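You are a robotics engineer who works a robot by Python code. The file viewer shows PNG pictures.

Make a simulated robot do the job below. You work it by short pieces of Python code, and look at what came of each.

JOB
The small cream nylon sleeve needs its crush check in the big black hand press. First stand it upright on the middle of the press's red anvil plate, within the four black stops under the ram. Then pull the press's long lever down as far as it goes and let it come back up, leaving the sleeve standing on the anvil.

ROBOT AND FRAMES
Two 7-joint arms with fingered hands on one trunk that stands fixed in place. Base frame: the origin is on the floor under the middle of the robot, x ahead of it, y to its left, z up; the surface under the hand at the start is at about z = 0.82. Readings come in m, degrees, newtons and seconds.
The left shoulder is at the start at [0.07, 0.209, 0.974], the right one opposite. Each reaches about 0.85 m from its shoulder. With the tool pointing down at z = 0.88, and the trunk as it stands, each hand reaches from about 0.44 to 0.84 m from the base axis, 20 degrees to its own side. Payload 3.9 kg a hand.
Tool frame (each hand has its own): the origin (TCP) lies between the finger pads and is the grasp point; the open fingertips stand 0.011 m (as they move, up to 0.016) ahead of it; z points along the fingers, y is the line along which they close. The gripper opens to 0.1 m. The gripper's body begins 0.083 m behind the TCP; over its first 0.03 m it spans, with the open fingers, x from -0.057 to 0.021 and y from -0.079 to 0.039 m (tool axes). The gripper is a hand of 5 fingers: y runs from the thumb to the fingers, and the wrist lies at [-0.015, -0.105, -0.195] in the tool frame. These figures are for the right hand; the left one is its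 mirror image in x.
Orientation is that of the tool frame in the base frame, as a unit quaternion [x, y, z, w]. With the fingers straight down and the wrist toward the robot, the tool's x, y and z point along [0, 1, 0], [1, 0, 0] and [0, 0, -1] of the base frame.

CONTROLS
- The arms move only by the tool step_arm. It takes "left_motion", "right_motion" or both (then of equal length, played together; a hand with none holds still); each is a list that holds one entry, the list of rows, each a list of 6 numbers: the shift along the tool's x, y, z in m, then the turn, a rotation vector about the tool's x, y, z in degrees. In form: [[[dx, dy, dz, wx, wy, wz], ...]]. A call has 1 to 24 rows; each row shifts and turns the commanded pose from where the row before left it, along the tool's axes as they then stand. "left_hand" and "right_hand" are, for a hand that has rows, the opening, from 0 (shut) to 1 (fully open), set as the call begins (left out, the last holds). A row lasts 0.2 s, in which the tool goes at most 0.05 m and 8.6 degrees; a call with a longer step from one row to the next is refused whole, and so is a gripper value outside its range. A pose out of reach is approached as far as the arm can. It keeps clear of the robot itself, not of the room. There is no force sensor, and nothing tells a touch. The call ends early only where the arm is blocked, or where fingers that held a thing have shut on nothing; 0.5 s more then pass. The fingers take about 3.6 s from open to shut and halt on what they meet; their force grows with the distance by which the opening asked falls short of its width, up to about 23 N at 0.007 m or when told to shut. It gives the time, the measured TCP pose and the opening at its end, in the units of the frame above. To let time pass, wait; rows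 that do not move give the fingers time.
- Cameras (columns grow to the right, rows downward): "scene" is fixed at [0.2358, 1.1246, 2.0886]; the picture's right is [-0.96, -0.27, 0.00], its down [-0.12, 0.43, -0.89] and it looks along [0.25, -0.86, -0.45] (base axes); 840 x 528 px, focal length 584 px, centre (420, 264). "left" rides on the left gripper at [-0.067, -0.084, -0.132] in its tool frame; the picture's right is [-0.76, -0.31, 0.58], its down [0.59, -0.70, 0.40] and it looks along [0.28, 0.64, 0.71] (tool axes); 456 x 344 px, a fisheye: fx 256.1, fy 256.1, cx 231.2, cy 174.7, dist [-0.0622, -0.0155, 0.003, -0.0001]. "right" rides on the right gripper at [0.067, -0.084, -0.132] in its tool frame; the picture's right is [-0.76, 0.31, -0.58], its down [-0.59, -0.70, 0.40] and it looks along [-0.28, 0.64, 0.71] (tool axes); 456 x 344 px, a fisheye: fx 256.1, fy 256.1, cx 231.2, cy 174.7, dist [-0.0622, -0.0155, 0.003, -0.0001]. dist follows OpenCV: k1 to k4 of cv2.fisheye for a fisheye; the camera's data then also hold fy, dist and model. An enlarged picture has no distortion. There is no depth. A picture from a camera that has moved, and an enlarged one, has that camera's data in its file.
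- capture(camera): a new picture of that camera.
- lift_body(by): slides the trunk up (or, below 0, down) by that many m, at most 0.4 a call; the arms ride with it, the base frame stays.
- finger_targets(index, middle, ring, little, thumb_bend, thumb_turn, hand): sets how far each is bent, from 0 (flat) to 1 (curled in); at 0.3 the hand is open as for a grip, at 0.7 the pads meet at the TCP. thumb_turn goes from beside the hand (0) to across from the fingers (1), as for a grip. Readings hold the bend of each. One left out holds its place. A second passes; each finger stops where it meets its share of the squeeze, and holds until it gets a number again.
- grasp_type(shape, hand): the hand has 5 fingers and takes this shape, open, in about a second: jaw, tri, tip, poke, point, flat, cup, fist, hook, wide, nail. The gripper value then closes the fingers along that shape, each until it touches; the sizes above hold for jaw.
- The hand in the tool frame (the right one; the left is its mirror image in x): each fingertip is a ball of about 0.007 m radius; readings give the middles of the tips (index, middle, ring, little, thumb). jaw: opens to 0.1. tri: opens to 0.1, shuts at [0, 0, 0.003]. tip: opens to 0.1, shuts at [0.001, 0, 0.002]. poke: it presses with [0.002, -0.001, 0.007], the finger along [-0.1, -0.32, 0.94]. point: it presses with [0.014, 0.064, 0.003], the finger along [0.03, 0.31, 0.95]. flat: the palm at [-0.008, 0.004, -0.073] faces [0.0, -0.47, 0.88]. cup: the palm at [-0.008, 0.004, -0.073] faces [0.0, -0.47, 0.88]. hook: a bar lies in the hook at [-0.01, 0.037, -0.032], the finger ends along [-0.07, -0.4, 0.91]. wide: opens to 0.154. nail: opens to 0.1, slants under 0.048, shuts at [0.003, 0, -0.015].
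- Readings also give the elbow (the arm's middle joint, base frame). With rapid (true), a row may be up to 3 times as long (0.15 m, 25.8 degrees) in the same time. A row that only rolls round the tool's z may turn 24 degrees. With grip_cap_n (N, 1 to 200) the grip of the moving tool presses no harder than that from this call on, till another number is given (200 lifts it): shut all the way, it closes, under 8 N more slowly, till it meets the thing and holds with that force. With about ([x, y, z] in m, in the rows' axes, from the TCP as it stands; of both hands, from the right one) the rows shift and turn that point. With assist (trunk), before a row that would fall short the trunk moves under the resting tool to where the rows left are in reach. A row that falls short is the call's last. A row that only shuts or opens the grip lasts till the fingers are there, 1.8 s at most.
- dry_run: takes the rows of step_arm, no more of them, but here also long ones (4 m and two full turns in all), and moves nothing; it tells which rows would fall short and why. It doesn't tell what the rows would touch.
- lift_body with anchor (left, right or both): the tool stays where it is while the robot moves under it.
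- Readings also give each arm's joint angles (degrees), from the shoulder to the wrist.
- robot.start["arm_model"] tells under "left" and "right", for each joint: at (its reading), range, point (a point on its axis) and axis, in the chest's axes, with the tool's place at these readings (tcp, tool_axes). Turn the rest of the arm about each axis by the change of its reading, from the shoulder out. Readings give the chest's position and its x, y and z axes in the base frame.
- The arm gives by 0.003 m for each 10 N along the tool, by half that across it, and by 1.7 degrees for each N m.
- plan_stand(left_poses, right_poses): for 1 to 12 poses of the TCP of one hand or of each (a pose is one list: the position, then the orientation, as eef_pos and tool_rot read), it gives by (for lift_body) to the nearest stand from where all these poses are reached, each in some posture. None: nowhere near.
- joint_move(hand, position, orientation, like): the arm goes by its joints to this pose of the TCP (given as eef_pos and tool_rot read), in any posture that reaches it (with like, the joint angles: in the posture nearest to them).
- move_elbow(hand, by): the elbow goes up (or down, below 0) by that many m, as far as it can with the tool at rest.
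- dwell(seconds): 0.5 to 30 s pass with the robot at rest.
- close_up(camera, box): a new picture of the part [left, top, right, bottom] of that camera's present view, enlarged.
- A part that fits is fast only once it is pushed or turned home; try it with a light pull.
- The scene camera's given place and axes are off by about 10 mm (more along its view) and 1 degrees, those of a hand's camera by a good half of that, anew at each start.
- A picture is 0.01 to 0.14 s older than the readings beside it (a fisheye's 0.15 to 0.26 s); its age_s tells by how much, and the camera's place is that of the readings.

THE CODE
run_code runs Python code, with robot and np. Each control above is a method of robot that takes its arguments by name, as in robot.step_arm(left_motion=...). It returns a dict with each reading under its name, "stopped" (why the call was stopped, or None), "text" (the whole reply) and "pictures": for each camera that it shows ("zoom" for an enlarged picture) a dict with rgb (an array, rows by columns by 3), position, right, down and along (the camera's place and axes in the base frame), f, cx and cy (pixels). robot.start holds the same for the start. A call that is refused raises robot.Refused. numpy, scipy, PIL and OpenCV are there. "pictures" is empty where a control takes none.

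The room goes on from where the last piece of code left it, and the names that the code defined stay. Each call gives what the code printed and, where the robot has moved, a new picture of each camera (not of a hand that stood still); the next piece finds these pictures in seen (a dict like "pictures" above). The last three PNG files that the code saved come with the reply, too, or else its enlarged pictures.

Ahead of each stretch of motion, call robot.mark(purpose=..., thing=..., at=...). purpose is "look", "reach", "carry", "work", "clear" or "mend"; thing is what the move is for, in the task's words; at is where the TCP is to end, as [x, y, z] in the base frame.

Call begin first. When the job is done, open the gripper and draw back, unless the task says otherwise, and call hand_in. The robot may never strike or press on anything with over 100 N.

Request:
begin()

```text
The code runs in /workdir/runs/start0.
t: 0.0
left_eef_pos: [0.5273, 0.2085, 1.2913]
left_tool_rot: [0.707, 0.707, 0.0, 0.0]
left_finger_gap: 0.0999
left_shape: jaw
left_bend: [0.3, 0.3, 0.3, 0.3, 0.3, 0.98]
left_fingertips: [[-0.0064, 0.0549, 0.0001], [0.0113, 0.0569, 0.0047], [0.0274, 0.0577, 0.0002], [0.0433, 0.0541, -0.0205], [0.0, -0.058, 0.0029]]
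left_joint angles: [157.6, 8.4, 29.6, 25.8, 12.1, -121.6, 46.5]
left_elbow: [0.2011, 0.2354, 1.2293]
right_eef_pos: [0.5285, -0.2091, 1.2912]
right_tool_rot: [0.707, 0.708, 0.0, 0.001]
right_finger_gap: 0.0998
right_shape: jaw
right_bend: [0.3, 0.3, 0.3, 0.3, 0.3, 0.98]
right_fingertips: [[0.006, 0.0544, -0.0003], [-0.011, 0.0569, 0.0036], [-0.0279, 0.0575, 0.0003], [-0.0423, 0.0533, -0.0211], [-0.0004, -0.0578, 0.003]]
right_joint angles: [157.7, 8.4, 29.7, 26.0, 12.1, -121.5, 46.5]
right_elbow: [0.2017, -0.2358, 1.2286]
trunk travel left (down, up): [-0.616, 0.224]
chest position: [0.0006, 0.0001, 0.9743]
chest axes: [[1.0, 0.0, 0.0], [0.0, 1.0, 0.0], [0.0, 0.0, 1.0]]
at 0 s; pictures: scene, right, left
```

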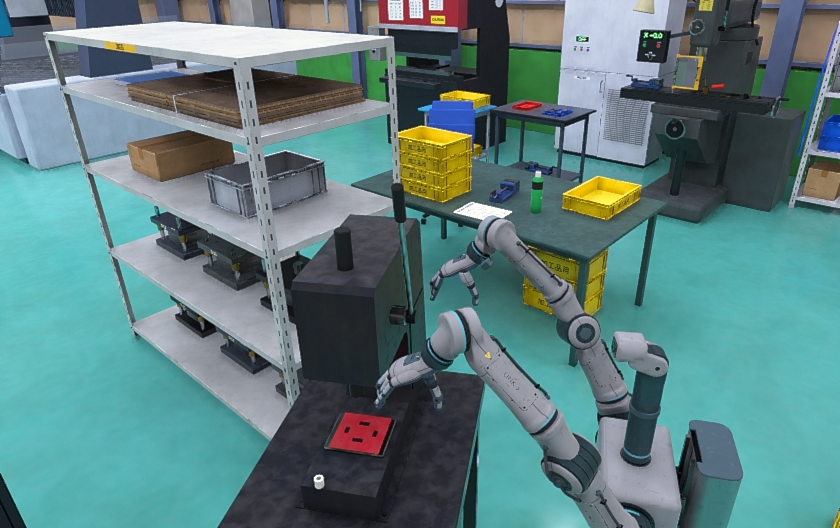

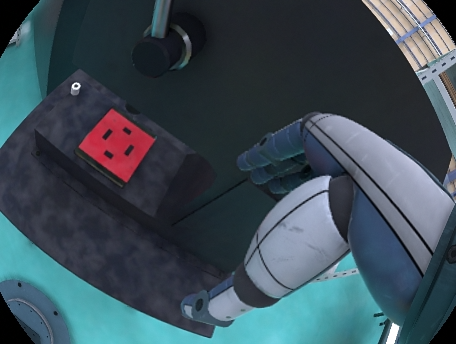

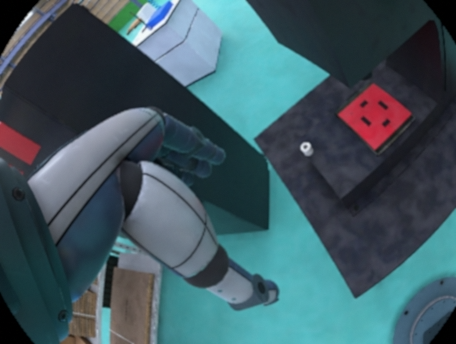

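```python
from PIL import Image
import json
S=robot.start
print(S.keys())
for k,p in S['pictures'].items():
    print(k,{a:b for a,b in p.items() if a!='rgb'})
print(S['arm_model'])
z1=robot.close_up(camera='scene',box=[270,380,450,528])
z2=robot.close_up(camera='scene',box=[270,160,490,420])
print(z1['text'])
print({a:b for a,b in z1['pictures']['zoom'].items() if a!='rgb'})
```

```text
dict_keys(['stopped', 'text', 't', 'left_eef_pos', 'left_tool_rot', 'left_finger_gap', 'left_shape', 'left_bend', 'left_fingertips', 'left_joint angles', 'left_elbow', 'right_eef_pos', 'right_tool_rot', 'right_finger_gap', 'right_shape', 'right_bend', 'right_fingertips', 'right_joint angles', 'right_elbow', 'trunk travel left (down, up)', 'chest position', 'chest axes', 'pictures', 'arm_model'])
scene {'position': array([0.2358, 1.1246, 2.0886]), 'right': array([-0.9615, -0.2749,  0.    ]), 'down': array([-0.1234,  0.4316, -0.8936]), 'along': array([ 0.2457, -0.8591, -0.4489]), 'f': 583.5, 'cx': 420.0, 'cy': 264.0, 'age_s': 0.111}
right {'position': array([ 0.4428, -0.1417,  1.4245]), 'right': array([ 0.309 , -0.7558,  0.5773]), 'down': array([-0.7009, -0.5912, -0.3989]), 'along': array([ 0.6429, -0.2814, -0.7124]), 'f': 256.1, 'cx': 231.2, 'cy': 174.7, 'fy': 256.1, 'dist': array([-0.0622, -0.0155,  0.003 , -0.0001]), 'model': 'fisheye', 'age_s': 0.24}
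left {'position': array([0.442 , 0.1408, 1.4263]), 'right': array([-0.3066, -0.7571, -0.5769]), 'down': array([-0.7018,  0.5892, -0.4003]), 'along': array([ 0.643 ,  0.2821, -0.712 ]), 'f': 256.1, 'cx': 231.2, 'cy': 174.7, 'fy': 256.1, 'dist': array([-0.0622, -0.0155,  0.003 , -0.0001]), 'model': 'fisheye', 'age_s': 0.208}
{'left': {'at': [157.61, 8.39, 29.63, 25.85, 12.12, -121.58, 46.54], 'range': [[-66.0, 170.0], [-23.0, 147.0], [-147.0, 147.0], [2.0, 144.0], [-164.0, 164.0], [-164.0, 164.0], [-172.0, 172.0]], 'point': [[0.07, 0.1395, 0.0], [0.07, 0.2087, 0.0], [0.1025, 0.2213, 0.0791], [0.2032, 0.2363, 0.2557], [0.2615, 0.2424, 0.3509], [0.4222, 0.2236, 0.5131], [0.4553, 0.2236, 0.4692]], 'axis': [[0.0, -1.0, 0.0], [-0.9246, 0.0, 0.3808], [-0.3768, -0.1459, -0.9147], [0.4089, 0.8599, -0.3056], [-0.7015, 0.0819, -0.708], [-0.8032, -0.5954, 0.0204], [-0.6025, -0.0001, 0.7982]], 'slides': [False, False, False, False, False, False, False], 'tcp': [0.5275, 0.2086, 0.3182], 'tool_axes': [[0.0003, 1.0, 0.0003], [1.0, -0.0003, 0.0008], [0.0008, 0.0003, -1.0]]}, 'right': {'at': [157.67, 8.43, 29.65, 25.98, 12.11, -121.53, 46.53], 'range': [[-66.0, 170.0], [-23.0, 147.0], [-147.0, 147.0], [2.0, 144.0], [-164.0, 164.0], [-164.0, 164.0], [-172.0, 172.0]], 'point': [[0.07, -0.1395, 0.0], [0.07, -0.2087, 0.0], [0.1025, -0.2214, 0.0791], [0.2029, -0.2365, 0.2558], [0.2613, -0.2425, 0.351], [0.4221, -0.2236, 0.513], [0.4552, -0.2236, 0.4691]], 'axis': [[0.0, -1.0, 0.0], [0.925, 0.0, -0.3799], [0.3758, -0.1466, 0.9151], [-0.4092, 0.8597, 0.3058], [0.702, 0.0826, 0.7073], [0.8035, -0.595, -0.0208], [0.6021, 0.0004, -0.7984]], 'slides': [False, False, False, False, False, False, False], 'tcp': [0.5274, -0.2085, 0.3181], 'tool_axes': [[-0.0009, 1.0, -0.0002], [1.0, 0.0009, 0.0004], [0.0004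, -0.0002, -1.0]]}}
3.57 times; it has an f, cx and cy of its own
{'position': array([0.2358, 1.1246, 2.0886]), 'right': array([-0.9615, -0.2749,  0.    ]), 'down': array([-0.1234,  0.4316, -0.8936]), 'along': array([ 0.2457, -0.8591, -0.4489]), 'f': 2081.6, 'cx': 634.1, 'cy': -413.8, 'age_s': 0.111}
at 0 s; pictures: 002_zoom.png, 003_zoom.png
```

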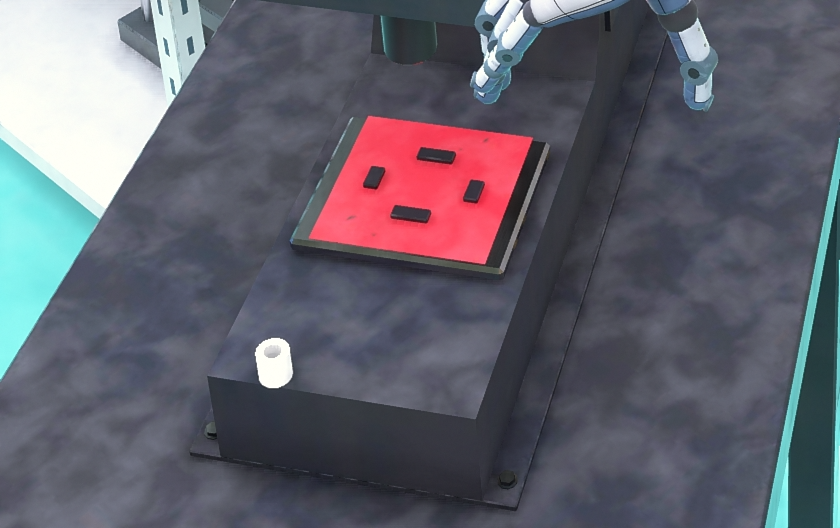

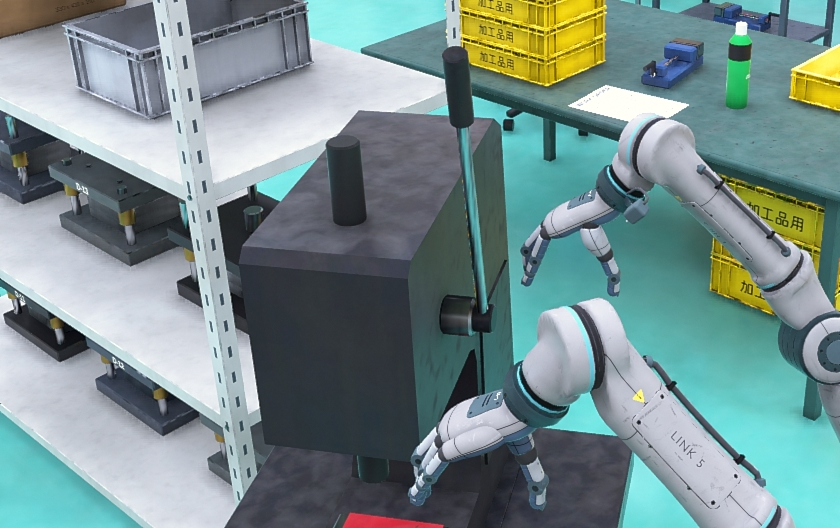

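```python
z3=robot.close_up(camera='left',box=[280,60,440,220])
z4=robot.close_up(camera='right',box=[30,50,190,210])
z5=robot.close_up(camera='right',box=[100,0,240,110])
for z in (z3,z4,z5): print({a:b for a,b in z['pictures']['zoom'].items() if a!='rgb'}, z['pictures']['zoom']['rgb'].shape)
```

```text
{'position': array([0.442 , 0.1408, 1.4263]), 'right': array([-0.3066, -0.7571, -0.5769]), 'down': array([-0.7018,  0.5892, -0.4003]), 'along': array([ 0.643 ,  0.2821, -0.712 ]), 'f': 383.1, 'cx': -74.9, 'cy': 323.9, 'age_s': 0.208} (456, 456, 3)
{'position': array([ 0.4428, -0.1417,  1.4245]), 'right': array([ 0.309 , -0.7558,  0.5773]), 'down': array([-0.7009, -0.5912, -0.3989]), 'along': array([ 0.6429, -0.2814, -0.7124]), 'f': 394.2, 'cx': 520.4, 'cy': 351.1, 'age_s': 0.24} (456, 456, 3)
{'position': array([ 0.4428, -0.1417,  1.4245]), 'right': array([ 0.309 , -0.7558,  0.5773]), 'down': array([-0.7009, -0.5912, -0.3989]), 'along': array([ 0.6429, -0.2814, -0.7124]), 'f': 561.7, 'cx': 431.8, 'cy': 588.3, 'age_s': 0.24} (456, 456, 3)
at 0 s; pictures: 004_zoom.png, 005_zoom.png, 006_zoom.png
```

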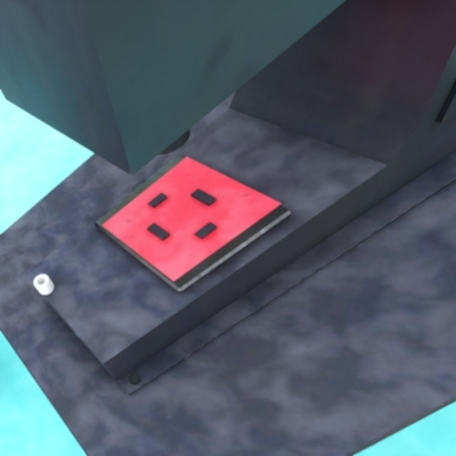

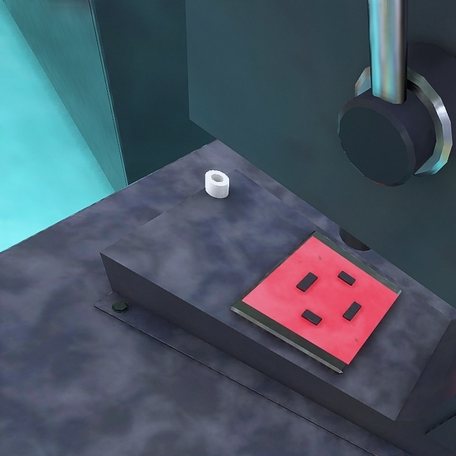

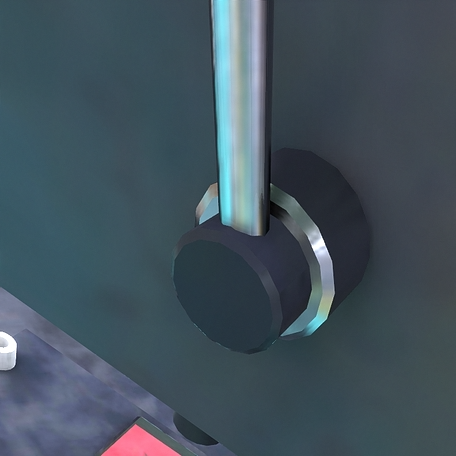

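```python
import cv2
from scipy.spatial.transform import Rotation as Rot
np.set_printoptions(precision=4,suppress=True)
def ray(p,uv):
    u,v=uv
    if p.get('model')=='fisheye':
        K=np.array([[p['f'],0,p['cx']],[0,p['fy'],p['cy']],[0,0,1]])
        xy=cv2.fisheye.undistortPoints(np.array([[[u,v]]],float),K,np.array(p['dist'],float).reshape(4,1))[0,0]
    else:
        xy=[(u-p['cx'])/p['f'],(v-p['cy'])/p['f']]
    d=xy[0]*np.array(p['right'])+xy[1]*np.array(p['down'])+np.array(p['along'])
    return np.array(p['position']),d/np.linalg.norm(d)
def proj(p,X):
    d=np.array(X)-p['position']
    c=np.array([d@p['right'],d@p['down'],d@p['along']])
    if p.get('model')=='fisheye':
        r=np.hypot(c[0],c[1]); th=np.arctan2(r,c[2]); k=p['dist']
        thd=th*(1+k[0]*th**2+k[1]*th**4+k[2]*th**6+k[3]*th**8)
        return np.array([p['cx']+p['f']*thd*c[0]/r,p['cy']+p['fy']*thd*c[1]/r])
    return np.array([p['cx']+p['f']*c[0]/c[2],p['cy']+p['f']*c[1]/c[2]])
def tri(obs):
    A=np.zeros((3,3));b=np.zeros(3);rs=[ray(p,uv) for p,uv in obs]
    for o,d in rs:
        M=np.eye(3)-np.outer(d,d);A+=M;b+=M@o
    X=np.linalg.solve(A,b)
    return X,np.array([np.linalg.norm(np.cross(X-o,d)) for o,d in rs])
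def onz(p,uv,z):
    o,d=ray(p,uv);return o+d*(z-o[2])/d[2]
Z=lambda z:z['pictures']['zoom']
a,b,c=Z(z1),Z(z3),Z(z4)
pts={
'sleeve_top':[(a,(273,349)),(b,(41,279)),(c,(217,177))],
'red +x+y':[(a,(309,238)),(b,(101,224)),(c,(312,236))],
'red -x+y':[(a,(486,263)),(b,(173,281)),(c,(243,300))],
'red -x-y':[(a,(532,137)),(b,(282,205)),(c,(348,365))],
'red +x-y':[(a,(368,116)),(b,(187,156)),(c,(397,295))],
'stop+y':[(a,(410,213)),(b,(158,231)),(c,(307,281))],
'stop-y':[(a,(436,154)),(b,(204,196)),(c,(352,311))],
'stop+x':[(a,(374,176)),(b,(158,199)),(c,(346,277))],
'stop-x':[(a,(474,190)),(b,(206,230)),(c,(311,316))],
'base -x+y':[(a,(476,419)),(b,(105,364)),(c,(100,252))],
'bolt':[(a,(507,477)),(b,(134,379)),(c,(120,305))],
}
for k,o in pts.items():
    print(k,*tri(o), tri(o[1:])[0])
print('hub',tri([(Z(z2),(492,318)),(Z(z5),(224,297))]))
print('rod base',tri([(Z(z2),(482,311)),(Z(z5),(245,225))]))
print('head corner',tri([(Z(z2),(418,460)),(b,(131,175))]))
```

```text
sleeve_top [0.7992 0.138  0.9314] [0.0157 0.014  0.0029] [0.7944 0.1316 0.9503]
red +x+y [0.8231 0.0204 0.9211] [0.0146 0.0131 0.0015] [0.8218 0.0178 0.9341]
red -x+y [0.6832 0.012  0.9215] [0.0143 0.0116 0.0028] [0.6868 0.0106 0.9301]
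red -x-y [ 0.6892 -0.1267  0.9227] [0.0103 0.0092 0.0012] [ 0.6926 -0.1272  0.9273]
red +x-y [ 0.8284 -0.1178  0.9239] [0.0121 0.0112 0.0008] [ 0.827  -0.1184  0.9349]
stop+y [ 0.7549 -0.0201  0.9249] [0.013  0.0112 0.002 ] [ 0.7554 -0.0217  0.9357]
stop-y [ 0.7574 -0.0864  0.9261] [0.012  0.0108 0.0012] [ 0.7581 -0.0872  0.9355]
stop+x [ 0.7965 -0.0505  0.9265] [0.013  0.0114 0.0018] [ 0.795  -0.0519  0.939 ]
stop-x [ 0.7144 -0.0547  0.927 ] [0.0126 0.0108 0.0019] [ 0.7159 -0.0556  0.9368]
base -x+y [0.6463 0.1397 0.9051] [0.0148 0.0122 0.0041] [0.6474 0.1349 0.9217]
bolt [0.6349 0.12   0.8279] [0.017  0.014  0.0042] [0.6379 0.1161 0.8453]
hub (array([ 0.5949, -0.0899,  1.3023]), array([0.0003, 0.0003]))
rod base (array([ 0.6067, -0.0829,  1.3164]), array([0.0013, 0.0013]))
head corner (array([0.6541, 0.0411, 1.1735]), array([0.0056, 0.0056]))
at 0 s; pictures: none, as the robot has not moved
```

```python
from PIL import ImageDraw
def tips(S,h):
    R=Rot.from_quat(S[h+'_tool_rot']);return np.array(S[h+'_eef_pos'])+R.apply(np.array(S[h+'_fingertips']))
def draw(p,Xs,name,scale=1,r=3):
    im=Image.fromarray(np.array(p['rgb']).astype('uint8'))
    if scale!=1: im=im.resize((im.width*scale,im.height*scale),Image.BICUBIC)
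    d=ImageDraw.Draw(im)
    for i,X in enumerate(Xs):
        u,v=(proj(p,X)+0.5)*scale-0.5
        d.ellipse([u-r,v-r,u+r,v+r],outline=(255,255,0)); d.text((u+4,v),str(i),fill=(255,255,0))
    im.save(name)
z6=robot.close_up(camera='scene',box=[345,345,485,433])
z7=robot.close_up(camera='scene',box=[380,240,520,328])
z8=robot.close_up(camera='scene',box=[330,170,470,258])
draw(Z(z6),tips(S,'left'),'a.png');draw(Z(z7),tips(S,'right'),'b.png');draw(Z(z8),[],'c.png')
print([proj(Z(z6),X) for X in tips(S,'left')]);print([proj(Z(z7),X) for X in tips(S,'right')])
```

```text
[array([224.8409, 283.6989]), array([203.0783, 324.5895]), array([184.812 , 343.3034]), array([176.7802, 326.9028]), array([529.4794, 359.9845])]
[array([309.0498, 357.0916]), array([313.2208, 345.669 ]), array([321.4066, 321.5939]), array([338.6565, 267.6186]), array([555.5513, 391.4306])]
at 0 s; pictures: a.png, b.png, c.png
```

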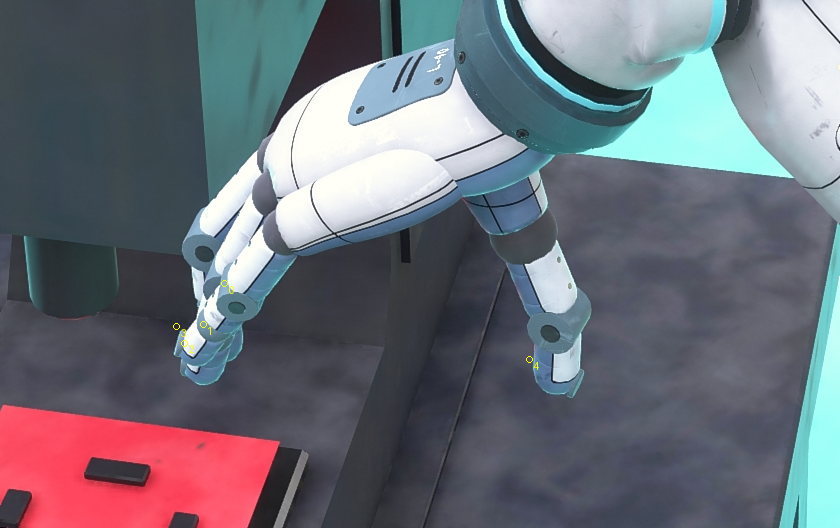

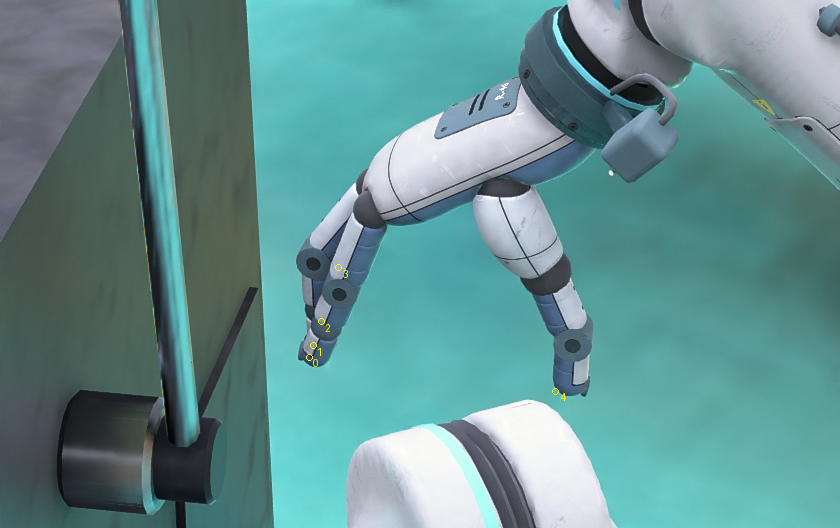

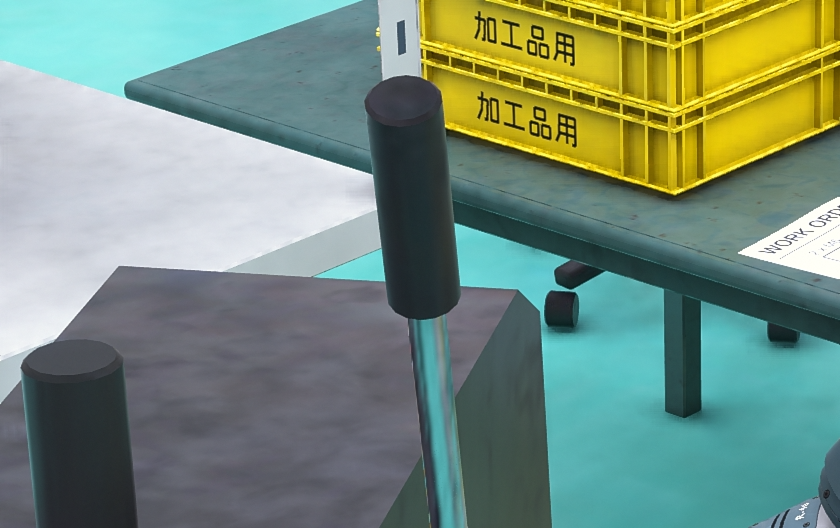

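```python
z9=robot.close_up(camera='left',box=[140,120,340,320])
z10=robot.close_up(camera='right',box=[140,130,340,330])
draw(Z(z9),tips(S,'left'),'a.png',2);draw(Z(z10),tips(S,'right'),'b.png',2)
print([proj(Z(z9),X) for X in tips(S,'left')]);print([proj(Z(z10),X) for X in tips(S,'right')])
z11=robot.close_up(camera='scene',box=[280,410,420,498])
draw(Z(z11),[],'c.png')
```

```text
[array([178.0573,  95.5736]), array([154.5578, 120.0034]), array([122.6291, 135.2874]), array([ 65.2718, 144.8463]), array([272.5158, 374.8742])]
[array([232.6092,  71.3632]), array([255.6346,  93.1465]), array([286.2402, 110.4169]), array([341.2674, 118.2907]), array([140.8818, 342.503 ])]
at 0 s; pictures: a.png, b.png, c.png
```

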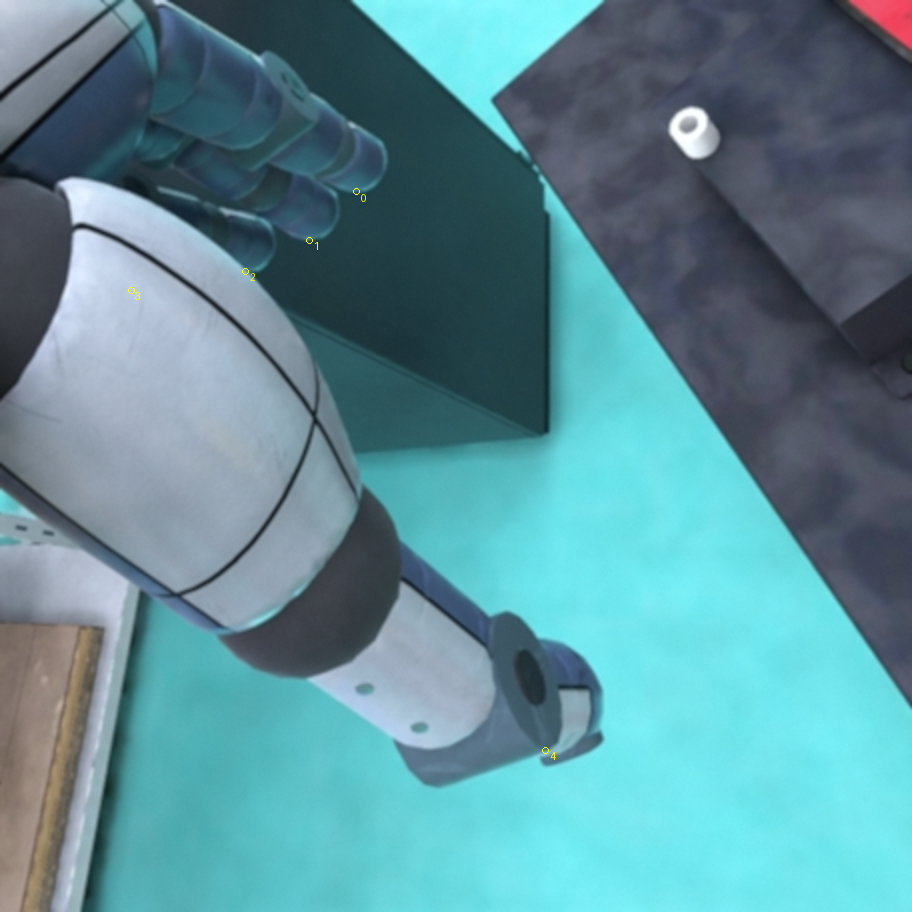

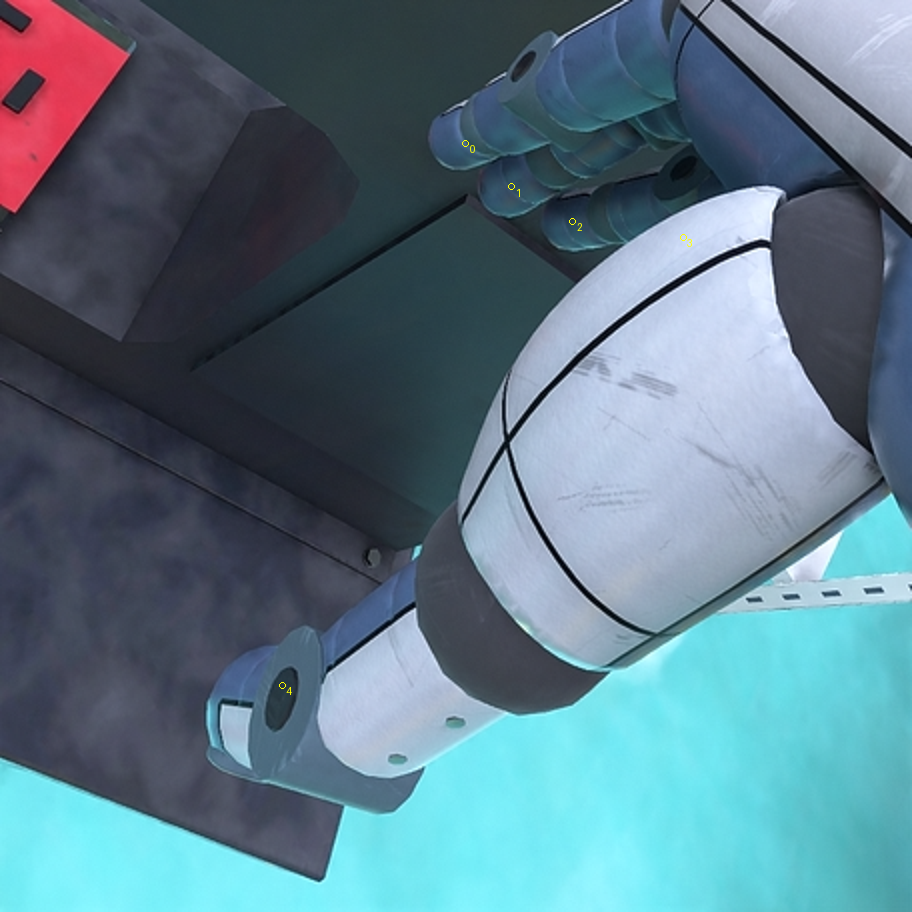

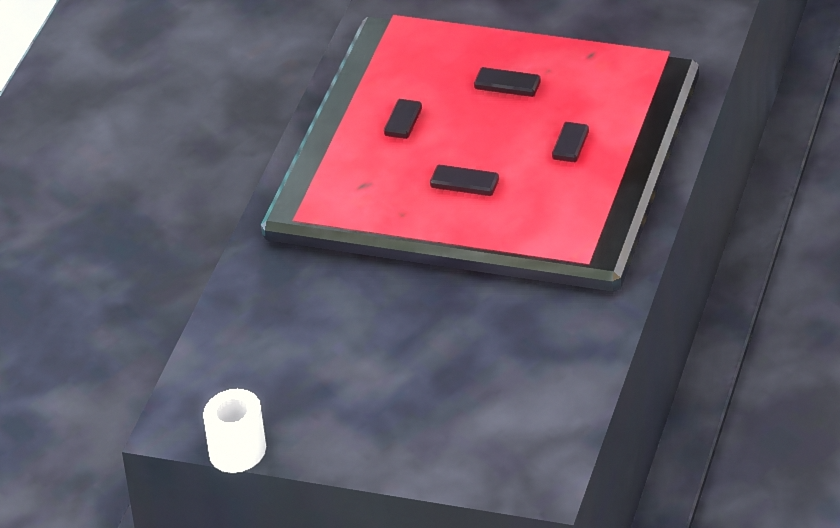

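```python
from scipy.optimize import least_squares
def camof(p):
    return p['cam']
for z,cn in ((z1,'scene'),(z2,'scene'),(z3,'left'),(z4,'right'),(z5,'right'),(z6,'scene'),(z7,'scene'),(z8,'scene'),(z9,'left'),(z10,'right'),(z11,'scene')):
    Z(z)['cam']=cn
for cn in S['pictures']: S['pictures'][cn]['cam']=cn
CI={'scene':0,'left':1,'right':2}
def corr(p,E=None):
    E=EE if E is None else E
    e=E[CI[p['cam']]]
    M=np.array([p['right'],p['down'],p['along']]).T
    q=dict(p);q['position']=np.array(p['position'])+M@e[:3]
    M2=M@Rot.from_rotvec(e[3:]).as_matrix()
    q['right'],q['down'],q['along']=M2.T
    return q
s=Z(z11)
pts['sleeve_top'][0]=(s,(232,410))
pts['red +x+y'][0]=(s,(293,221));pts['red -x+y'][0]=(s,(590,263));pts['red -x-y'][0]=(s,(669,51));pts['red +x-y'][0]=(s,(393,15))
pts['stop+y'][0]=(s,(465,176));pts['stop-y'][0]=(s,(507,78));pts['stop+x'][0]=(s,(403,115));pts['stop-x'][0]=(s,(571,139))
pts['base -x+y'][0]=(s,(575,525))
pts['hub']=[(Z(z7),(217,460)),(Z(z5),(224,297))]
pts['rodbase']=[(Z(z7),(184,441)),(Z(z5),(245,222))]
tl,tr=tips(S,'left'),tips(S,'right')
known=[(Z(z6),(556,376),tl[4],4),(Z(z6),(197,345),tl[3],5),(Z(z6),(203,366),tl[2],4),(Z(z7),(316,350),tr[0],4),(Z(z7),(570,380),tr[4],4),
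(Z(z9),(178,80),tl[0],2),(Z(z9),(154,104),tl[1],2),(Z(z9),(122,120),tl[2],2),(Z(z9),(279,347),tl[4],6),
(Z(z10),(230,70),tr[0],2),(Z(z10),(254.5,93),tr[1],2),(Z(z10),(285,110.5),tr[2],2),(Z(z10),(127,353),tr[4],6)]
level=[['red +x+y','red -x+y','red -x-y','red +x-y'],['stop+y','stop-y','stop+x','stop-x']]
def bundle(verbose=True):
    global EE,PX
    names=list(pts)
    X0=np.array([tri(pts[n])[0] for n in names])
    def res(x):
        E=x[:18].reshape(3,6);X=x[18:].reshape(-1,3);r=[]
        r+=list(E[0]/np.array([.007,.007,.012,.012,.012,.012]))
        for i in (1,2): r+=list(E[i]/np.array([.004,.004,.006,.007,.007,.007]))
        for n,Xi in zip(names,X):
            for p,uv in pts[n]:
                r+=list((proj(corr(p,E),Xi)-uv)/(3 if n in('hub','rodbase') else 1.0))
        for p,uv,Xk,sg in known: r+=list((proj(corr(p,E),Xk)-uv)/sg)
        for g in level:
            zz=np.array([X[names.index(n)][2] for n in g]);r+=list((zz-zz.mean())/0.0003)
        return np.array(r)
    sol=least_squares(res,np.r_[np.zeros(18),X0.ravel()],loss='soft_l1',x_scale=0.01)
    EE=sol.x[:18].reshape(3,6);PX=dict(zip(names,sol.x[18:].reshape(-1,3)))
    if verbose:
        print(EE,sol.cost)
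        sd=np.sqrt(np.diag(np.linalg.inv(sol.jac.T@sol.jac)))[18:].reshape(-1,3)
        for n,sdi in zip(names,sd): print(n,PX[n],sdi,[np.round(proj(corr(p),PX[n])-uv,1) for p,uv in pts[n]])
        print([np.round(proj(corr(p),Xk)-uv,1) for p,uv,Xk,sg in known])
bundle()
```

```text
[[ 0.0009 -0.0053  0.0251 -0.0051 -0.0009  0.0283]
 [-0.001   0.005  -0.0008 -0.01    0.0058 -0.0005]
 [ 0.0016 -0.      0.0045 -0.0014 -0.001  -0.0044]] 14.992852260900852
sleeve_top [0.8032 0.1372 0.9281] [0.003  0.0021 0.0037] [array([ 0. , -0.1]), array([-0.4,  1.2]), array([ 0.4, -0. ])]
red +x+y [0.8274 0.0185 0.9168] [0.0032 0.002  0.0038] [array([-0.1, -0.1]), array([0.8, 0.8]), array([ 0.1, -0.4])]
red -x+y [0.687  0.0106 0.9168] [0.0024 0.0018 0.0038] [array([-0.5, -0.2]), array([ 1.1, -0. ]), array([-1.4,  0.3])]
red -x-y [ 0.6942 -0.1294  0.9168] [0.0024 0.0021 0.0038] [array([0.3, 0.2]), array([-0. , -1.5]), array([-0.2, -0.6])]
red +x-y [ 0.8344 -0.1218  0.9169] [0.0032 0.0023 0.0038] [array([-0.1,  0.1]), array([0.1, 0.7]), array([0.8, 0.3])]
stop+y [ 0.7587 -0.0225  0.9214] [0.0027 0.0019 0.0037] [array([-0.1,  0.2]), array([ 0.5, -0.5]), array([-0.1, -0.1])]
stop-y [ 0.7623 -0.0887  0.9213] [0.0027 0.002  0.0037] [array([ 0.3, -0.1]), array([-0.3, -0. ]), array([ 0. , -0.6])]
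stop+x [ 0.8015 -0.0532  0.9214] [0.003  0.002  0.0037] [array([0.1, 0. ]), array([-0.3,  0.3]), array([0.4, 0.2])]
stop-x [ 0.719  -0.057   0.9214] [0.0025 0.0019 0.0037] [array([-0.1, -0.1]), array([-0.1,  0. ]), array([-0.1,  0.3])]
base -x+y [0.6501 0.1388 0.9032] [0.0024 0.002  0.0037] [array([0.2, 0.1]), array([-0.9, -0.8]), array([0. , 0.2])]
bolt [0.6388 0.1189 0.8254] [0.0027 0.0021 0.0044] [array([-0.1, -0.1]), array([-0.1, -0.1]), array([-0.2,  0.3])]
hub [ 0.5976 -0.0924  1.2998] [0.0016 0.0016 0.0017] [array([1.4, 2.2]), array([ 1.5, -1. ])]
rodbase [ 0.6106 -0.0849  1.3144] [0.0017 0.0017 0.0017] [array([-1.4, -3. ]), array([-1.7,  1. ])]
[array([ 0.3, -3.9]), array([-1.4,  4.1]), array([ 1.4, -1.2]), array([1.6, 2.3]), array([-1.1,  0.3]), array([-0.2, -0.3]), array([0.3, 0.5]), array([ 0.4, -0.2]), array([-6.6,  3.2]), array([0.3, 0.4]), array([-0.7, -0.2]), array([0.1, 0.1]), array([ 5.7, -2.9])]
at 0 s; pictures: none, as the robot has not moved
```

```python
C=np.mean([PX[n] for n in level[0]],0);print(C)
yaw=np.radians(3.05);U=np.array([np.cos(yaw),np.sin(yaw),0]);V=np.array([-np.sin(yaw),np.cos(yaw),0]);W=np.array([0,0,1.])
def pf(X): d=np.array(X)-C;return np.array([d@U,d@V,X[2]])
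def bf(q): return np.array([C[0],C[1],0])+q[0]*U+q[1]*V+q[2]*W
def onpl(p,uv,n,X0):
    o,d=ray(corr(p),uv);return o+d*((X0-o)@n)/(d@n)
print('hub',pf(PX['hub']),'rodbase',pf(PX['rodbase']),'sleeve',pf(PX['sleeve_top']),'base',pf(PX['base -x+y']))
for nm,p,uv in (('grip top',Z(z8),(403,98)),('grip bot',Z(z8),(424,298)),('rod',Z(z8),(448,520)),('rod',Z(z7),(140,5)),('rod',Z(z7),(182,420))):
    print(nm,pf(onpl(p,uv,U,PX['rodbase'])),pf(onpl(p,uv,V,PX['rodbase'])))
print('ram bottom',pf(onpl(Z(z6),(74,292),V,C)),'ram top',pf(onpl(Z(z8),(72,358),V,C)))
X,e=tri([(corr(Z(z2)),(418,460)),(corr(b),(131,175))]);print('head corner',pf(X),e)
print('head far corner',pf(onpl(Z(z2),(265,443),V,X)), 'head top',pf(onpl(Z(z2),(409,277),V,X)))
print('sleeve bottom',onz(corr(s),(237,451),0.903),onz(corr(s),(208,448),0.903),onz(corr(s),(266,450),0.903))
print('base corner',pf(onz(corr(s),(122,452),0.903)))
print('column',pf(onz(corr(b),(387,164),0.903)),pf(onz(corr(b),(230,107),0.903)))
print('table',[onz(corr(S['pictures']['left']),uv,0.82) for uv in ((255,139),(356,297))],onz(corr(S['pictures']['right']),(213,337),0.82))
z12=robot.close_up(camera='right',box=[110,0,210,60])
z13=robot.close_up(camera='left',box=[0,0,300,260])
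z14=robot.close_up(camera='left',box=[250,0,456,140])
```

```text
[ 0.7608 -0.0555  0.9168]
hub [-0.1648 -0.0281  1.2998] rodbase [-0.1515 -0.0213  1.3144] sleeve [0.0526 0.1902 0.9281] base [-0.1001  0.1999  0.9032]
grip top [-0.1515  0.0506  1.6714] [-0.1321 -0.0213  1.6453]
grip bot [-0.1515  0.034   1.5886] [-0.1368 -0.0213  1.5648]
rod [-0.1515  0.0127  1.4876] [-0.1427 -0.0213  1.4703]
rod [-0.1515  0.0187  1.5305] [-0.141  -0.0213  1.5115]
rod [-0.1515 -0.021   1.3233] [-0.1515 -0.0213  1.3231]
ram bottom [0.0005 0.     1.0544] ram top [0.0003 0.     1.5397]
head corner [-0.0975  0.101   1.1705] [0.0024 0.0024]
head far corner [0.1001 0.101  1.1708] head top [-0.1012  0.101   1.4273]
sleeve bottom [0.8041 0.1367 0.903 ] [0.8169 0.1382 0.903 ] [0.7922 0.1332 0.903 ]
base corner [0.102  0.1996 0.903 ]
column [-0.0979 -0.1628  0.903 ] [ 0.1017 -0.1637  0.903 ]
table [array([1.033 , 0.2537, 0.82  ]), array([0.4484, 0.2237, 0.82  ])] [ 0.4901 -0.5237  0.82  ]
at 0 s; pictures: 013_zoom.png, 014_zoom.png, 015_zoom.png
```

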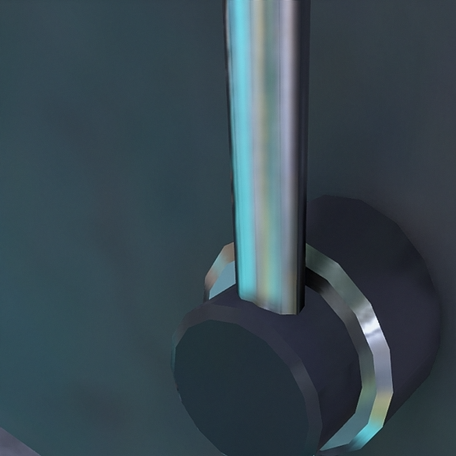

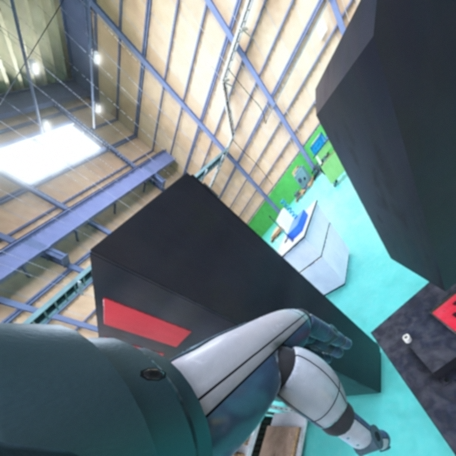

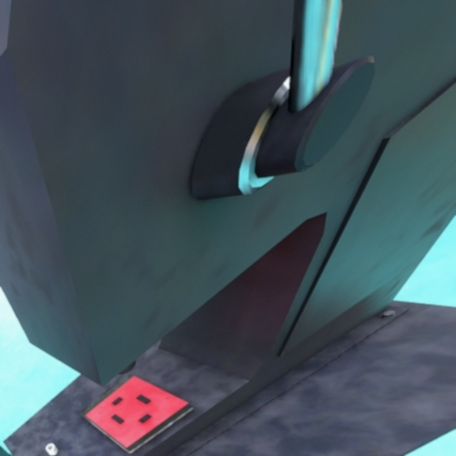

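```python
for z,cn in ((z12,'right'),(z13,'left'),(z14,'left')): Z(z)['cam']=cn
def toolray(p,uv,S,h):
    o,d=ray(corr(p),uv);R=Rot.from_quat(S[h+'_tool_rot']).inv()
    o=R.apply(o-np.array(S[h+'_eef_pos']));d=R.apply(d)
    if h=='right': o=o*[-1,1,1];d=d*[-1,1,1]
    return o,d
def trir(rs):
    A=np.zeros((3,3));b=np.zeros(3)
    for o,d in rs:
        M=np.eye(3)-np.outer(d,d);A+=M;b+=M@o
    X=np.linalg.solve(A,b)
    return X,np.array([np.linalg.norm(np.cross(X-o,d)) for o,d in rs])
n=np.array([0,0.47,-0.88])
for l,r_ in (((360,110),(464,103)),((382,66),(452,141)),((412,68),(483,106))):
    X,e=trir([toolray(Z(z6),l,S,'left'),toolray(Z(z7),r_,S,'right')]);print(X,e,X@n)
for uv,x in (((370,208),-0.011),((339,294),-0.008),((572,346),-0.008),((548,272),0),((505,190),0),((560,75),0.015)):
    o,d=toolray(Z(z7),uv,S,'right');print(uv,o+d*(x-o[0])/d[0])
pts['hub'].append((Z(z14),(338,115)))
pts['rodbase'].append((Z(z14),(311,93)))
bundle()
print('cabinet',onz(corr(S['pictures']['left']),(269,229),0))
```

```text
[ 0.0272 -0.003  -0.115 ] [0.0016 0.0016] 0.09977367638499908
[-0.0015 -0.0029 -0.1113] [0.0027 0.0027] 0.09657241284730315
[ 0.011  -0.0153 -0.1224] [0.0009 0.0009] 0.10048150233399938
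(370, 208) [-0.011   0.0287 -0.0787]
(339, 294) [-0.008   0.0438 -0.0325]
(572, 346) [-0.008  -0.0602 -0.0195]
(548, 272) [ 0.     -0.0476 -0.0504]
(505, 190) [ 0.     -0.0283 -0.0884]
(560, 75) [ 0.015  -0.0486 -0.1383]
[[ 0.0007 -0.0054  0.0252 -0.0052 -0.0008  0.0285]
 [-0.0008  0.0052 -0.001  -0.0093  0.005   0.0001]
 [ 0.0016 -0.0001  0.0043 -0.0015 -0.0011 -0.0039]] 15.221898384156436
sleeve_top [0.8031 0.1374 0.9284] [0.003  0.002  0.0036] [array([ 0. , -0.1]), array([-0.4,  1.3]), array([0.4, 0. ])]
red +x+y [0.8273 0.0187 0.917 ] [0.0031 0.0019 0.0038] [array([-0.1, -0.1]), array([0.8, 0.9]), array([ 0.1, -0.4])]
red -x+y [0.687  0.0107 0.917 ] [0.0023 0.0017 0.0038] [array([-0.5, -0.2]), array([ 1.1, -0. ]), array([-1.4,  0.3])]
red -x-y [ 0.6942 -0.1292  0.917 ] [0.0023 0.002  0.0038] [array([0.3, 0.2]), array([-0. , -1.5]), array([-0.2, -0.7])]
red +x-y [ 0.8344 -0.1216  0.917 ] [0.0032 0.0023 0.0038] [array([-0.1,  0.1]), array([0.1, 0.7]), array([0.8, 0.3])]
stop+y [ 0.7587 -0.0223  0.9215] [0.0027 0.0018 0.0037] [array([-0.1,  0.2]), array([ 0.5, -0.5]), array([-0.1, -0.1])]
stop-y [ 0.7622 -0.0886  0.9215] [0.0027 0.002  0.0037] [array([ 0.3, -0.1]), array([-0.3, -0.1]), array([ 0. , -0.7])]
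stop+x [ 0.8015 -0.0531  0.9215] [0.0029 0.0019 0.0037] [array([0.1, 0. ]), array([-0.3,  0.3]), array([0.4, 0.2])]
stop-x [ 0.719  -0.0569  0.9215] [0.0024 0.0018 0.0037] [array([-0.1, -0. ]), array([-0.1, -0. ]), array([-0.1,  0.3])]
base -x+y [0.6501 0.139  0.9034] [0.0023 0.0018 0.0036] [array([0.2, 0.1]), array([-0.9, -0.7]), array([0. , 0.2])]
bolt [0.6388 0.1191 0.8257] [0.0026 0.0019 0.0044] [array([-0.2, -0.1]), array([ 0. , -0.1]), array([-0.2,  0.3])]
hub [ 0.598  -0.0921  1.2996] [0.0014 0.0015 0.0014] [array([0.3, 2.8]), array([ 1.3, -1.2]), array([1.1, 0.3])]
rodbase [ 0.6102 -0.085   1.3149] [0.0014 0.0015 0.0013] [array([-0.6, -4. ]), array([-1.4,  0.9]), array([-0.4,  0.2])]
[array([ 0.4, -3.9]), array([-1.3,  4.1]), array([ 1.5, -1.1]), array([1.5, 2.3]), array([-1.1,  0.2]), array([-0.3, -0.4]), array([0.2, 0.5]), array([ 0.4, -0.2]), array([-6.9,  2.7]), array([0.2, 0.5]), array([-0.7, -0.2]), array([0. , 0.1]), array([ 5.9, -3.2])]
cabinet [1.1317 0.6186 0.    ]
at 0 s; pictures: none, as the robot has not moved
```

```python
from scipy.spatial.transform import Slerp
C=np.mean([PX[n] for n in level[0]],0)
def Rg(psi,th):
    h=np.array([np.cos(np.radians(psi)),np.sin(np.radians(psi)),0]);t=np.radians(th)
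    y=h*np.cos(t)+W*np.sin(t);z=h*np.sin(t)-W*np.cos(t)
    return Rot.from_matrix(np.array([np.cross(y,z),y,z]).T)
RG=Rg(-25,14)
OFF=np.array([0.002,0,0.003])
SL=np.array([0.8033,0.1373,0.9034])
Pg=SL+W*0.015-RG.apply(OFF);Pp=C+W*0.015-RG.apply(OFF)
HUB=bf([-0.1515,-0.028,1.2996])
def lever(phi,r=0.335,beta=0,gam=0,off=(0.01,0,-0.02)):
    f=np.radians(phi);er=V*np.sin(f)+W*np.cos(f);et=V*np.cos(f)-W*np.sin(f)
    R=Rot.from_matrix(np.array([er,-et,U]).T)*Rot.from_euler('x',beta,degrees=True)*Rot.from_euler('y',gam,degrees=True)
    return HUB+r*er-R.apply(off),R
def pose(P,R): return [float(v) for v in list(P)+list(R.as_quat())]
print(np.linalg.det(np.array([V,W,U])))
print(Pg,Pp)
print(robot.plan_stand(left_poses=[pose(Pg,RG),pose(Pp,RG),pose(Pg+W*0.06,RG)]))
for beta in (0,-20,20):
    print(beta,robot.plan_stand(left_poses=[pose(*lever(f,beta=beta)) for f in (12,40,70,100,130,160)])['text'])
    print([ (lever(f,beta=beta)[0]+lever(f,beta=beta)[1].apply([0.015,-0.105,-0.195])) for f in (12,50,90,130,160)])
```

```text
1.0
[0.8018 0.1358 0.9213] [ 0.7592 -0.0569  0.9349]
{'stopped': None, 'text': 'by: None', 'by': None, 'pictures': {}}
0 by: 0.2
[array([0.4269, 0.0724, 1.6103]), array([0.4187, 0.2268, 1.4377]), array([0.4181, 0.2388, 1.1946]), array([0.4259, 0.092 , 1.0006]), array([ 0.4352, -0.0831,  0.9442])]
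-20 by: 0.2
[array([0.4705, 0.1272, 1.5992]), array([0.4633, 0.2636, 1.3967]), array([0.4645, 0.2413, 1.1411]), array([0.4741, 0.0601, 0.9596]), array([ 0.4843, -0.1309,  0.9259])]
20 by: 0.2
[array([0.4051, 0.0064, 1.6241]), array([0.3957, 0.1829, 1.4884]), array([0.3927, 0.2375, 1.2608]), array([0.3983, 0.1331, 1.0513]), array([ 0.4066, -0.0224,  0.9668])]
at 0 s; pictures: scene
```

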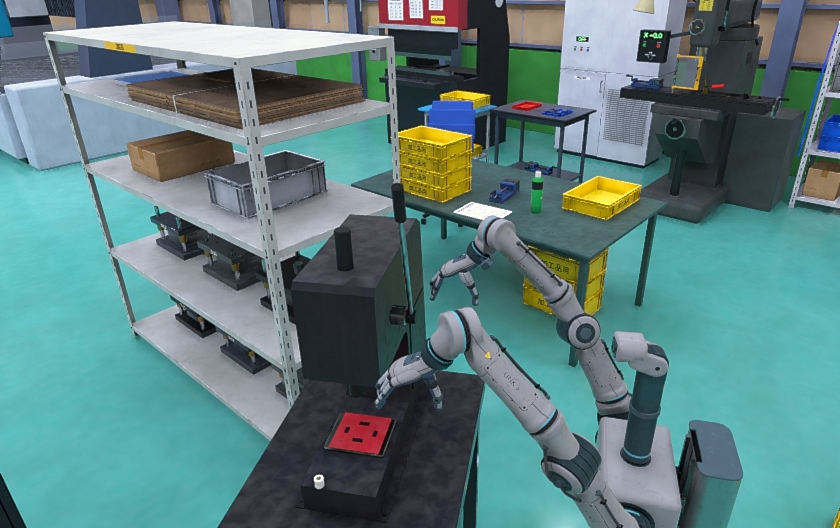

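```python
AM=S['arm_model']['left'];q0=np.array(AM['at']);rng=np.array(AM['range'])
JP=np.array(AM['point']);JA=np.array(AM['axis']);JA/=np.linalg.norm(JA,axis=1)[:,None]
R0=Rot.from_matrix(np.array(AM['tool_axes']).T).as_matrix()
def fk(q,cz=0.9743):
    Rm=np.eye(3);t=np.array([0.0006,0,cz]);P=[]
    for i in range(7):
        P.append(Rm@JP[i]+t)
        Ri=cv2.Rodrigues(JA[i]*np.radians(q[i]-q0[i]))[0]
        t=t+Rm@(JP[i]-Ri@JP[i]);Rm=Rm@Ri
    return Rm@np.array(AM['tcp'])+t,Rm@R0,np.array(P)
def ik(P,R,qi,cz=0.9743,w=1e-5):
    Rm=R.as_matrix();qi=np.clip(qi,rng[:,0]+1.01,rng[:,1]-1.01)
    def res(q):
        p,r,_=fk(q,cz);return np.r_[p-P,0.2*cv2.Rodrigues(Rm.T@r)[0].ravel(),w*(q-qi)]
    so=least_squares(res,qi,bounds=(rng[:,0]+1,rng[:,1]-1))
    return so.x,np.linalg.norm(so.fun[:6])
for psi in (-35,-25,-15,-5,5):
    R=Rg(psi,14)
    for nm,X in (('g',SL),('p',C)):
        P=X+W*0.015-R.apply(OFF)
        q,e=ik(P,R,np.array([80,8,30,40,12,-120,46.]))
        print(psi,nm,np.round(q),round(e,4),P+R.apply([0.015,-0.105,-0.195]),robot.plan_stand(left_poses=[pose(P,R)])['by'])
```

```text
-35 g [104.   5.  38.   9.  12. -66. -25.] 0.0 [0.6881 0.2339 1.0851] None
-35 p [117.  -2.  44.  37. -15. -44.  -2.] 0.0 [0.6455 0.0412 1.0987] None
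-25 g [115.  14.  42.  36. -14. -46. -10.] 0.0 [0.673  0.2124 1.0851] None
-25 p [122.  -5.  36.  43. -21. -39.  15.] 0.0 [0.6305 0.0197 1.0987] 0.1
-15 g [120.  12.  33.  44. -22. -38.   7.] 0.0 [0.662  0.1886 1.0851] 0.1
-15 p [126. -11.  26.  44. -22. -38.  31.] 0.0 [ 0.6194 -0.0041  1.0987] 0.1
-5 g [124.   6.  22.  47. -24. -35.  24.] 0.0 [0.6552 0.1633 1.0851] 0.1
-5 p [126. -18.  18.  42. -21. -42.  46.] 0.0 [ 0.6126 -0.0294  1.0987] 0.1
5 g [126.  -2.  12.  47. -23. -37.  40.] 0.0 [0.653  0.1372 1.0851] 0.1
5 p [123. -21.  18.  35. -26. -53.  63.] 0.0 [ 0.6104 -0.0555  1.0987] None
at 0 s; pictures: scene
```

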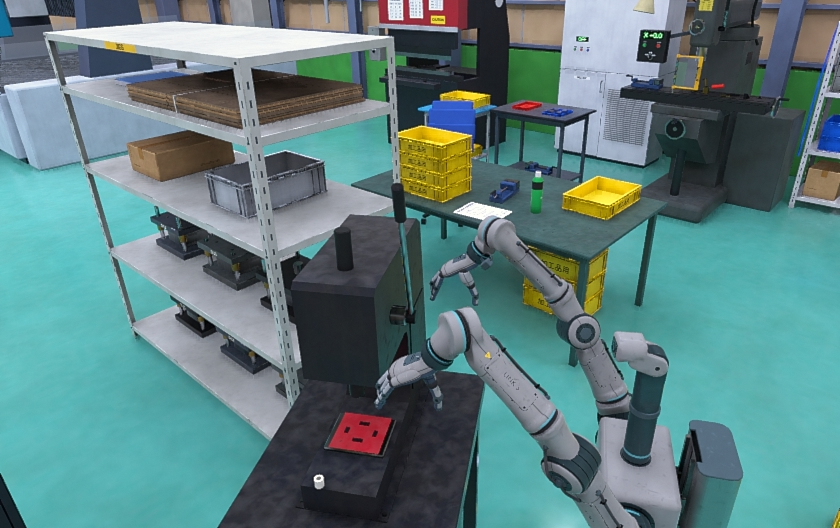

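```python
RG=Rg(-6,14);RP=Rg(-22,14)
Pg=SL+W*0.015-RG.apply(OFF);Pp=C+W*0.015-RP.apply(OFF)
print(robot.plan_stand(left_poses=[pose(Pg,RG),pose(Pp,RP),pose(Pg+W*0.06,RG)]+[pose(*lever(f)) for f in (12,70,130)]))
for cz in (1.174,):
    for P,R in ((Pg,RG),(Pp,RP)):
        q,e=ik(P,R,np.array([100,8,30,40,12,-60,46.]),cz);print(np.round(q),round(e,4),fk(q,cz)[2][[3,5]])
    for beta in (0,20,35):
        qq=q.copy()
        for f in (90,50,12,50,90,120,150,180):
            qq,e=ik(*lever(f,beta=beta),qq,cz);print(beta,f,np.round(qq),round(e,4),fk(qq,cz)[2][3])
def rows_from(P0,R0_,poses):
    rows=[]
    for P,R in poses:
        rows.append([float(v) for v in np.r_[R0_.inv().apply(P-P0),(R0_.inv()*R).as_rotvec(degrees=True)]]);P0,R0_=P,R
    return rows
def cur(r): return np.array(r['left_eef_pos']),Rot.from_quat(r['left_tool_rot'])
d=robot.dry_run(left_motion=[rows_from(*cur(S),[(Pg+W*0.06,RG),(Pg,RG),(Pg+W*0.03,RG),(Pp,RP)])]);print(d)
```

```text
{'stopped': None, 'text': 'by: 0.2', 'by': 0.2, 'pictures': {}}
[108.   0.   9.  49. -21. -10.  16.] 0.0 [[0.3541 0.2044 1.2333]
 [0.6556 0.1659 1.0851]]
[109. -13.  17.  49. -21. -12.  15.] 0.0 [[0.3432 0.1342 1.2377]
 [0.6266 0.0129 1.0987]]
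0 90 [158. -22. -15. 124. -20. 105. -11.] 0.0 [0.197  0.1079 1.4143]
0 50 [169. -22. -27.  96. -51.  77.  -3.] 0.0343 [0.1483 0.1134 1.4362]
0 12 [ 169.  -22.  -13.   52. -106.   42.   41.] 0.0066 [0.1503 0.1071 1.4333]
0 50 [169. -22. -27.  96. -51.  77.  -3.] 0.0343 [0.1483 0.1134 1.4362]
0 90 [159. -19. -13. 124. -23. 105. -14.] 0.0 [0.1953 0.1233 1.4211]
0 120 [135. -18.   3. 116.  -6. 127. -12.] 0.0 [0.2854 0.1195 1.3466]
0 150 [112. -19.  22.  91.   0. 136. -12.] 0.0 [0.3298 0.1037 1.2494]
0 180 [ 76. -22.  63.  48. -41. 141. -29.] 0.0 [0.3168 0.0763 1.0983]
20 90 [  54.   66.  146.  127. -163.  -63.   87.] 0.0024 [0.1908 0.4658 1.1163]
20 50 [  99.   40.  135.   99. -127.  -73.   21.] 0.0 [0.2983 0.3787 1.2302]
20 12 [ 127.    0.  128.   48. -120.  -75.  -23.] 0.0 [0.29   0.1865 1.3618]
20 50 [  92.   33.  146.   99. -130.  -78.   16.] 0.0 [0.3195 0.3533 1.2062]
20 90 [  54.   66.  146.  127. -163.  -63.   87.] 0.0024 [0.1908 0.4658 1.1163]
20 120 [ 110.   58.   58.  127. -163. -101.  171.] 0.0162 [0.2374 0.4413 1.2186]
20 150 [  57.   36.  106.  115. -163. -110.  171.] 0.0663 [0.2847 0.355  1.045 ]
20 180 [  47.    9.  120.   96. -163. -100.  171.] 0.1206 [0.2924 0.2279 0.9888]
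35 90 [ 146.   71.   56.  124. -137.  -61.  100.] 0.0 [0.1516 0.4722 1.2628]
35 50 [ 154.   40.   69.   90. -100.  -64.   42.] 0.0 [0.1861 0.3721 1.3834]
35 12 [146. -11.  82.  24. -86. -71. -16.] 0.0 [0.2285 0.1246 1.4018]
35 50 [ 146.   42.   80.   90. -103.  -70.   40.] 0.0 [0.2076 0.3781 1.3649]
35 90 [ 128.   73.   75.  124. -136.  -64.   95.] 0.0 [0.1629 0.4761 1.2362]
35 120 [ 135.   59.   36.  130. -163.  -77.  168.] 0.0 [0.2024 0.4476 1.2713]
35 150 [  63.   44.  100.  118. -163.  -94.  171.] 0.0427 [0.2752 0.3881 1.0747]
35 180 [  49.   15.  117.  100. -163.  -87.  171.] 0.0966 [0.2932 0.26   0.9959]
{'stopped': None, 'text': 'every row is in reach\nleft fingertips at the last pose, as now bent (base frame): [[0.807, -0.082, 0.95], [0.816, -0.068, 0.946], [0.823, -0.052, 0.95], [0.82, -0.035, 0.97], [0.708, -0.036, 0.919]]', 'every row is in reach': '', 'left fingertips at the last pose, as now bent (base frame)': [[0.807, -0.082, 0.95], [0.816, -0.068, 0.946], [0.823, -0.052, 0.95], [0.82, -0.035, 0.97], [0.708, -0.036, 0.919]], 'pictures': {}}
at 0 s; pictures: scene
```

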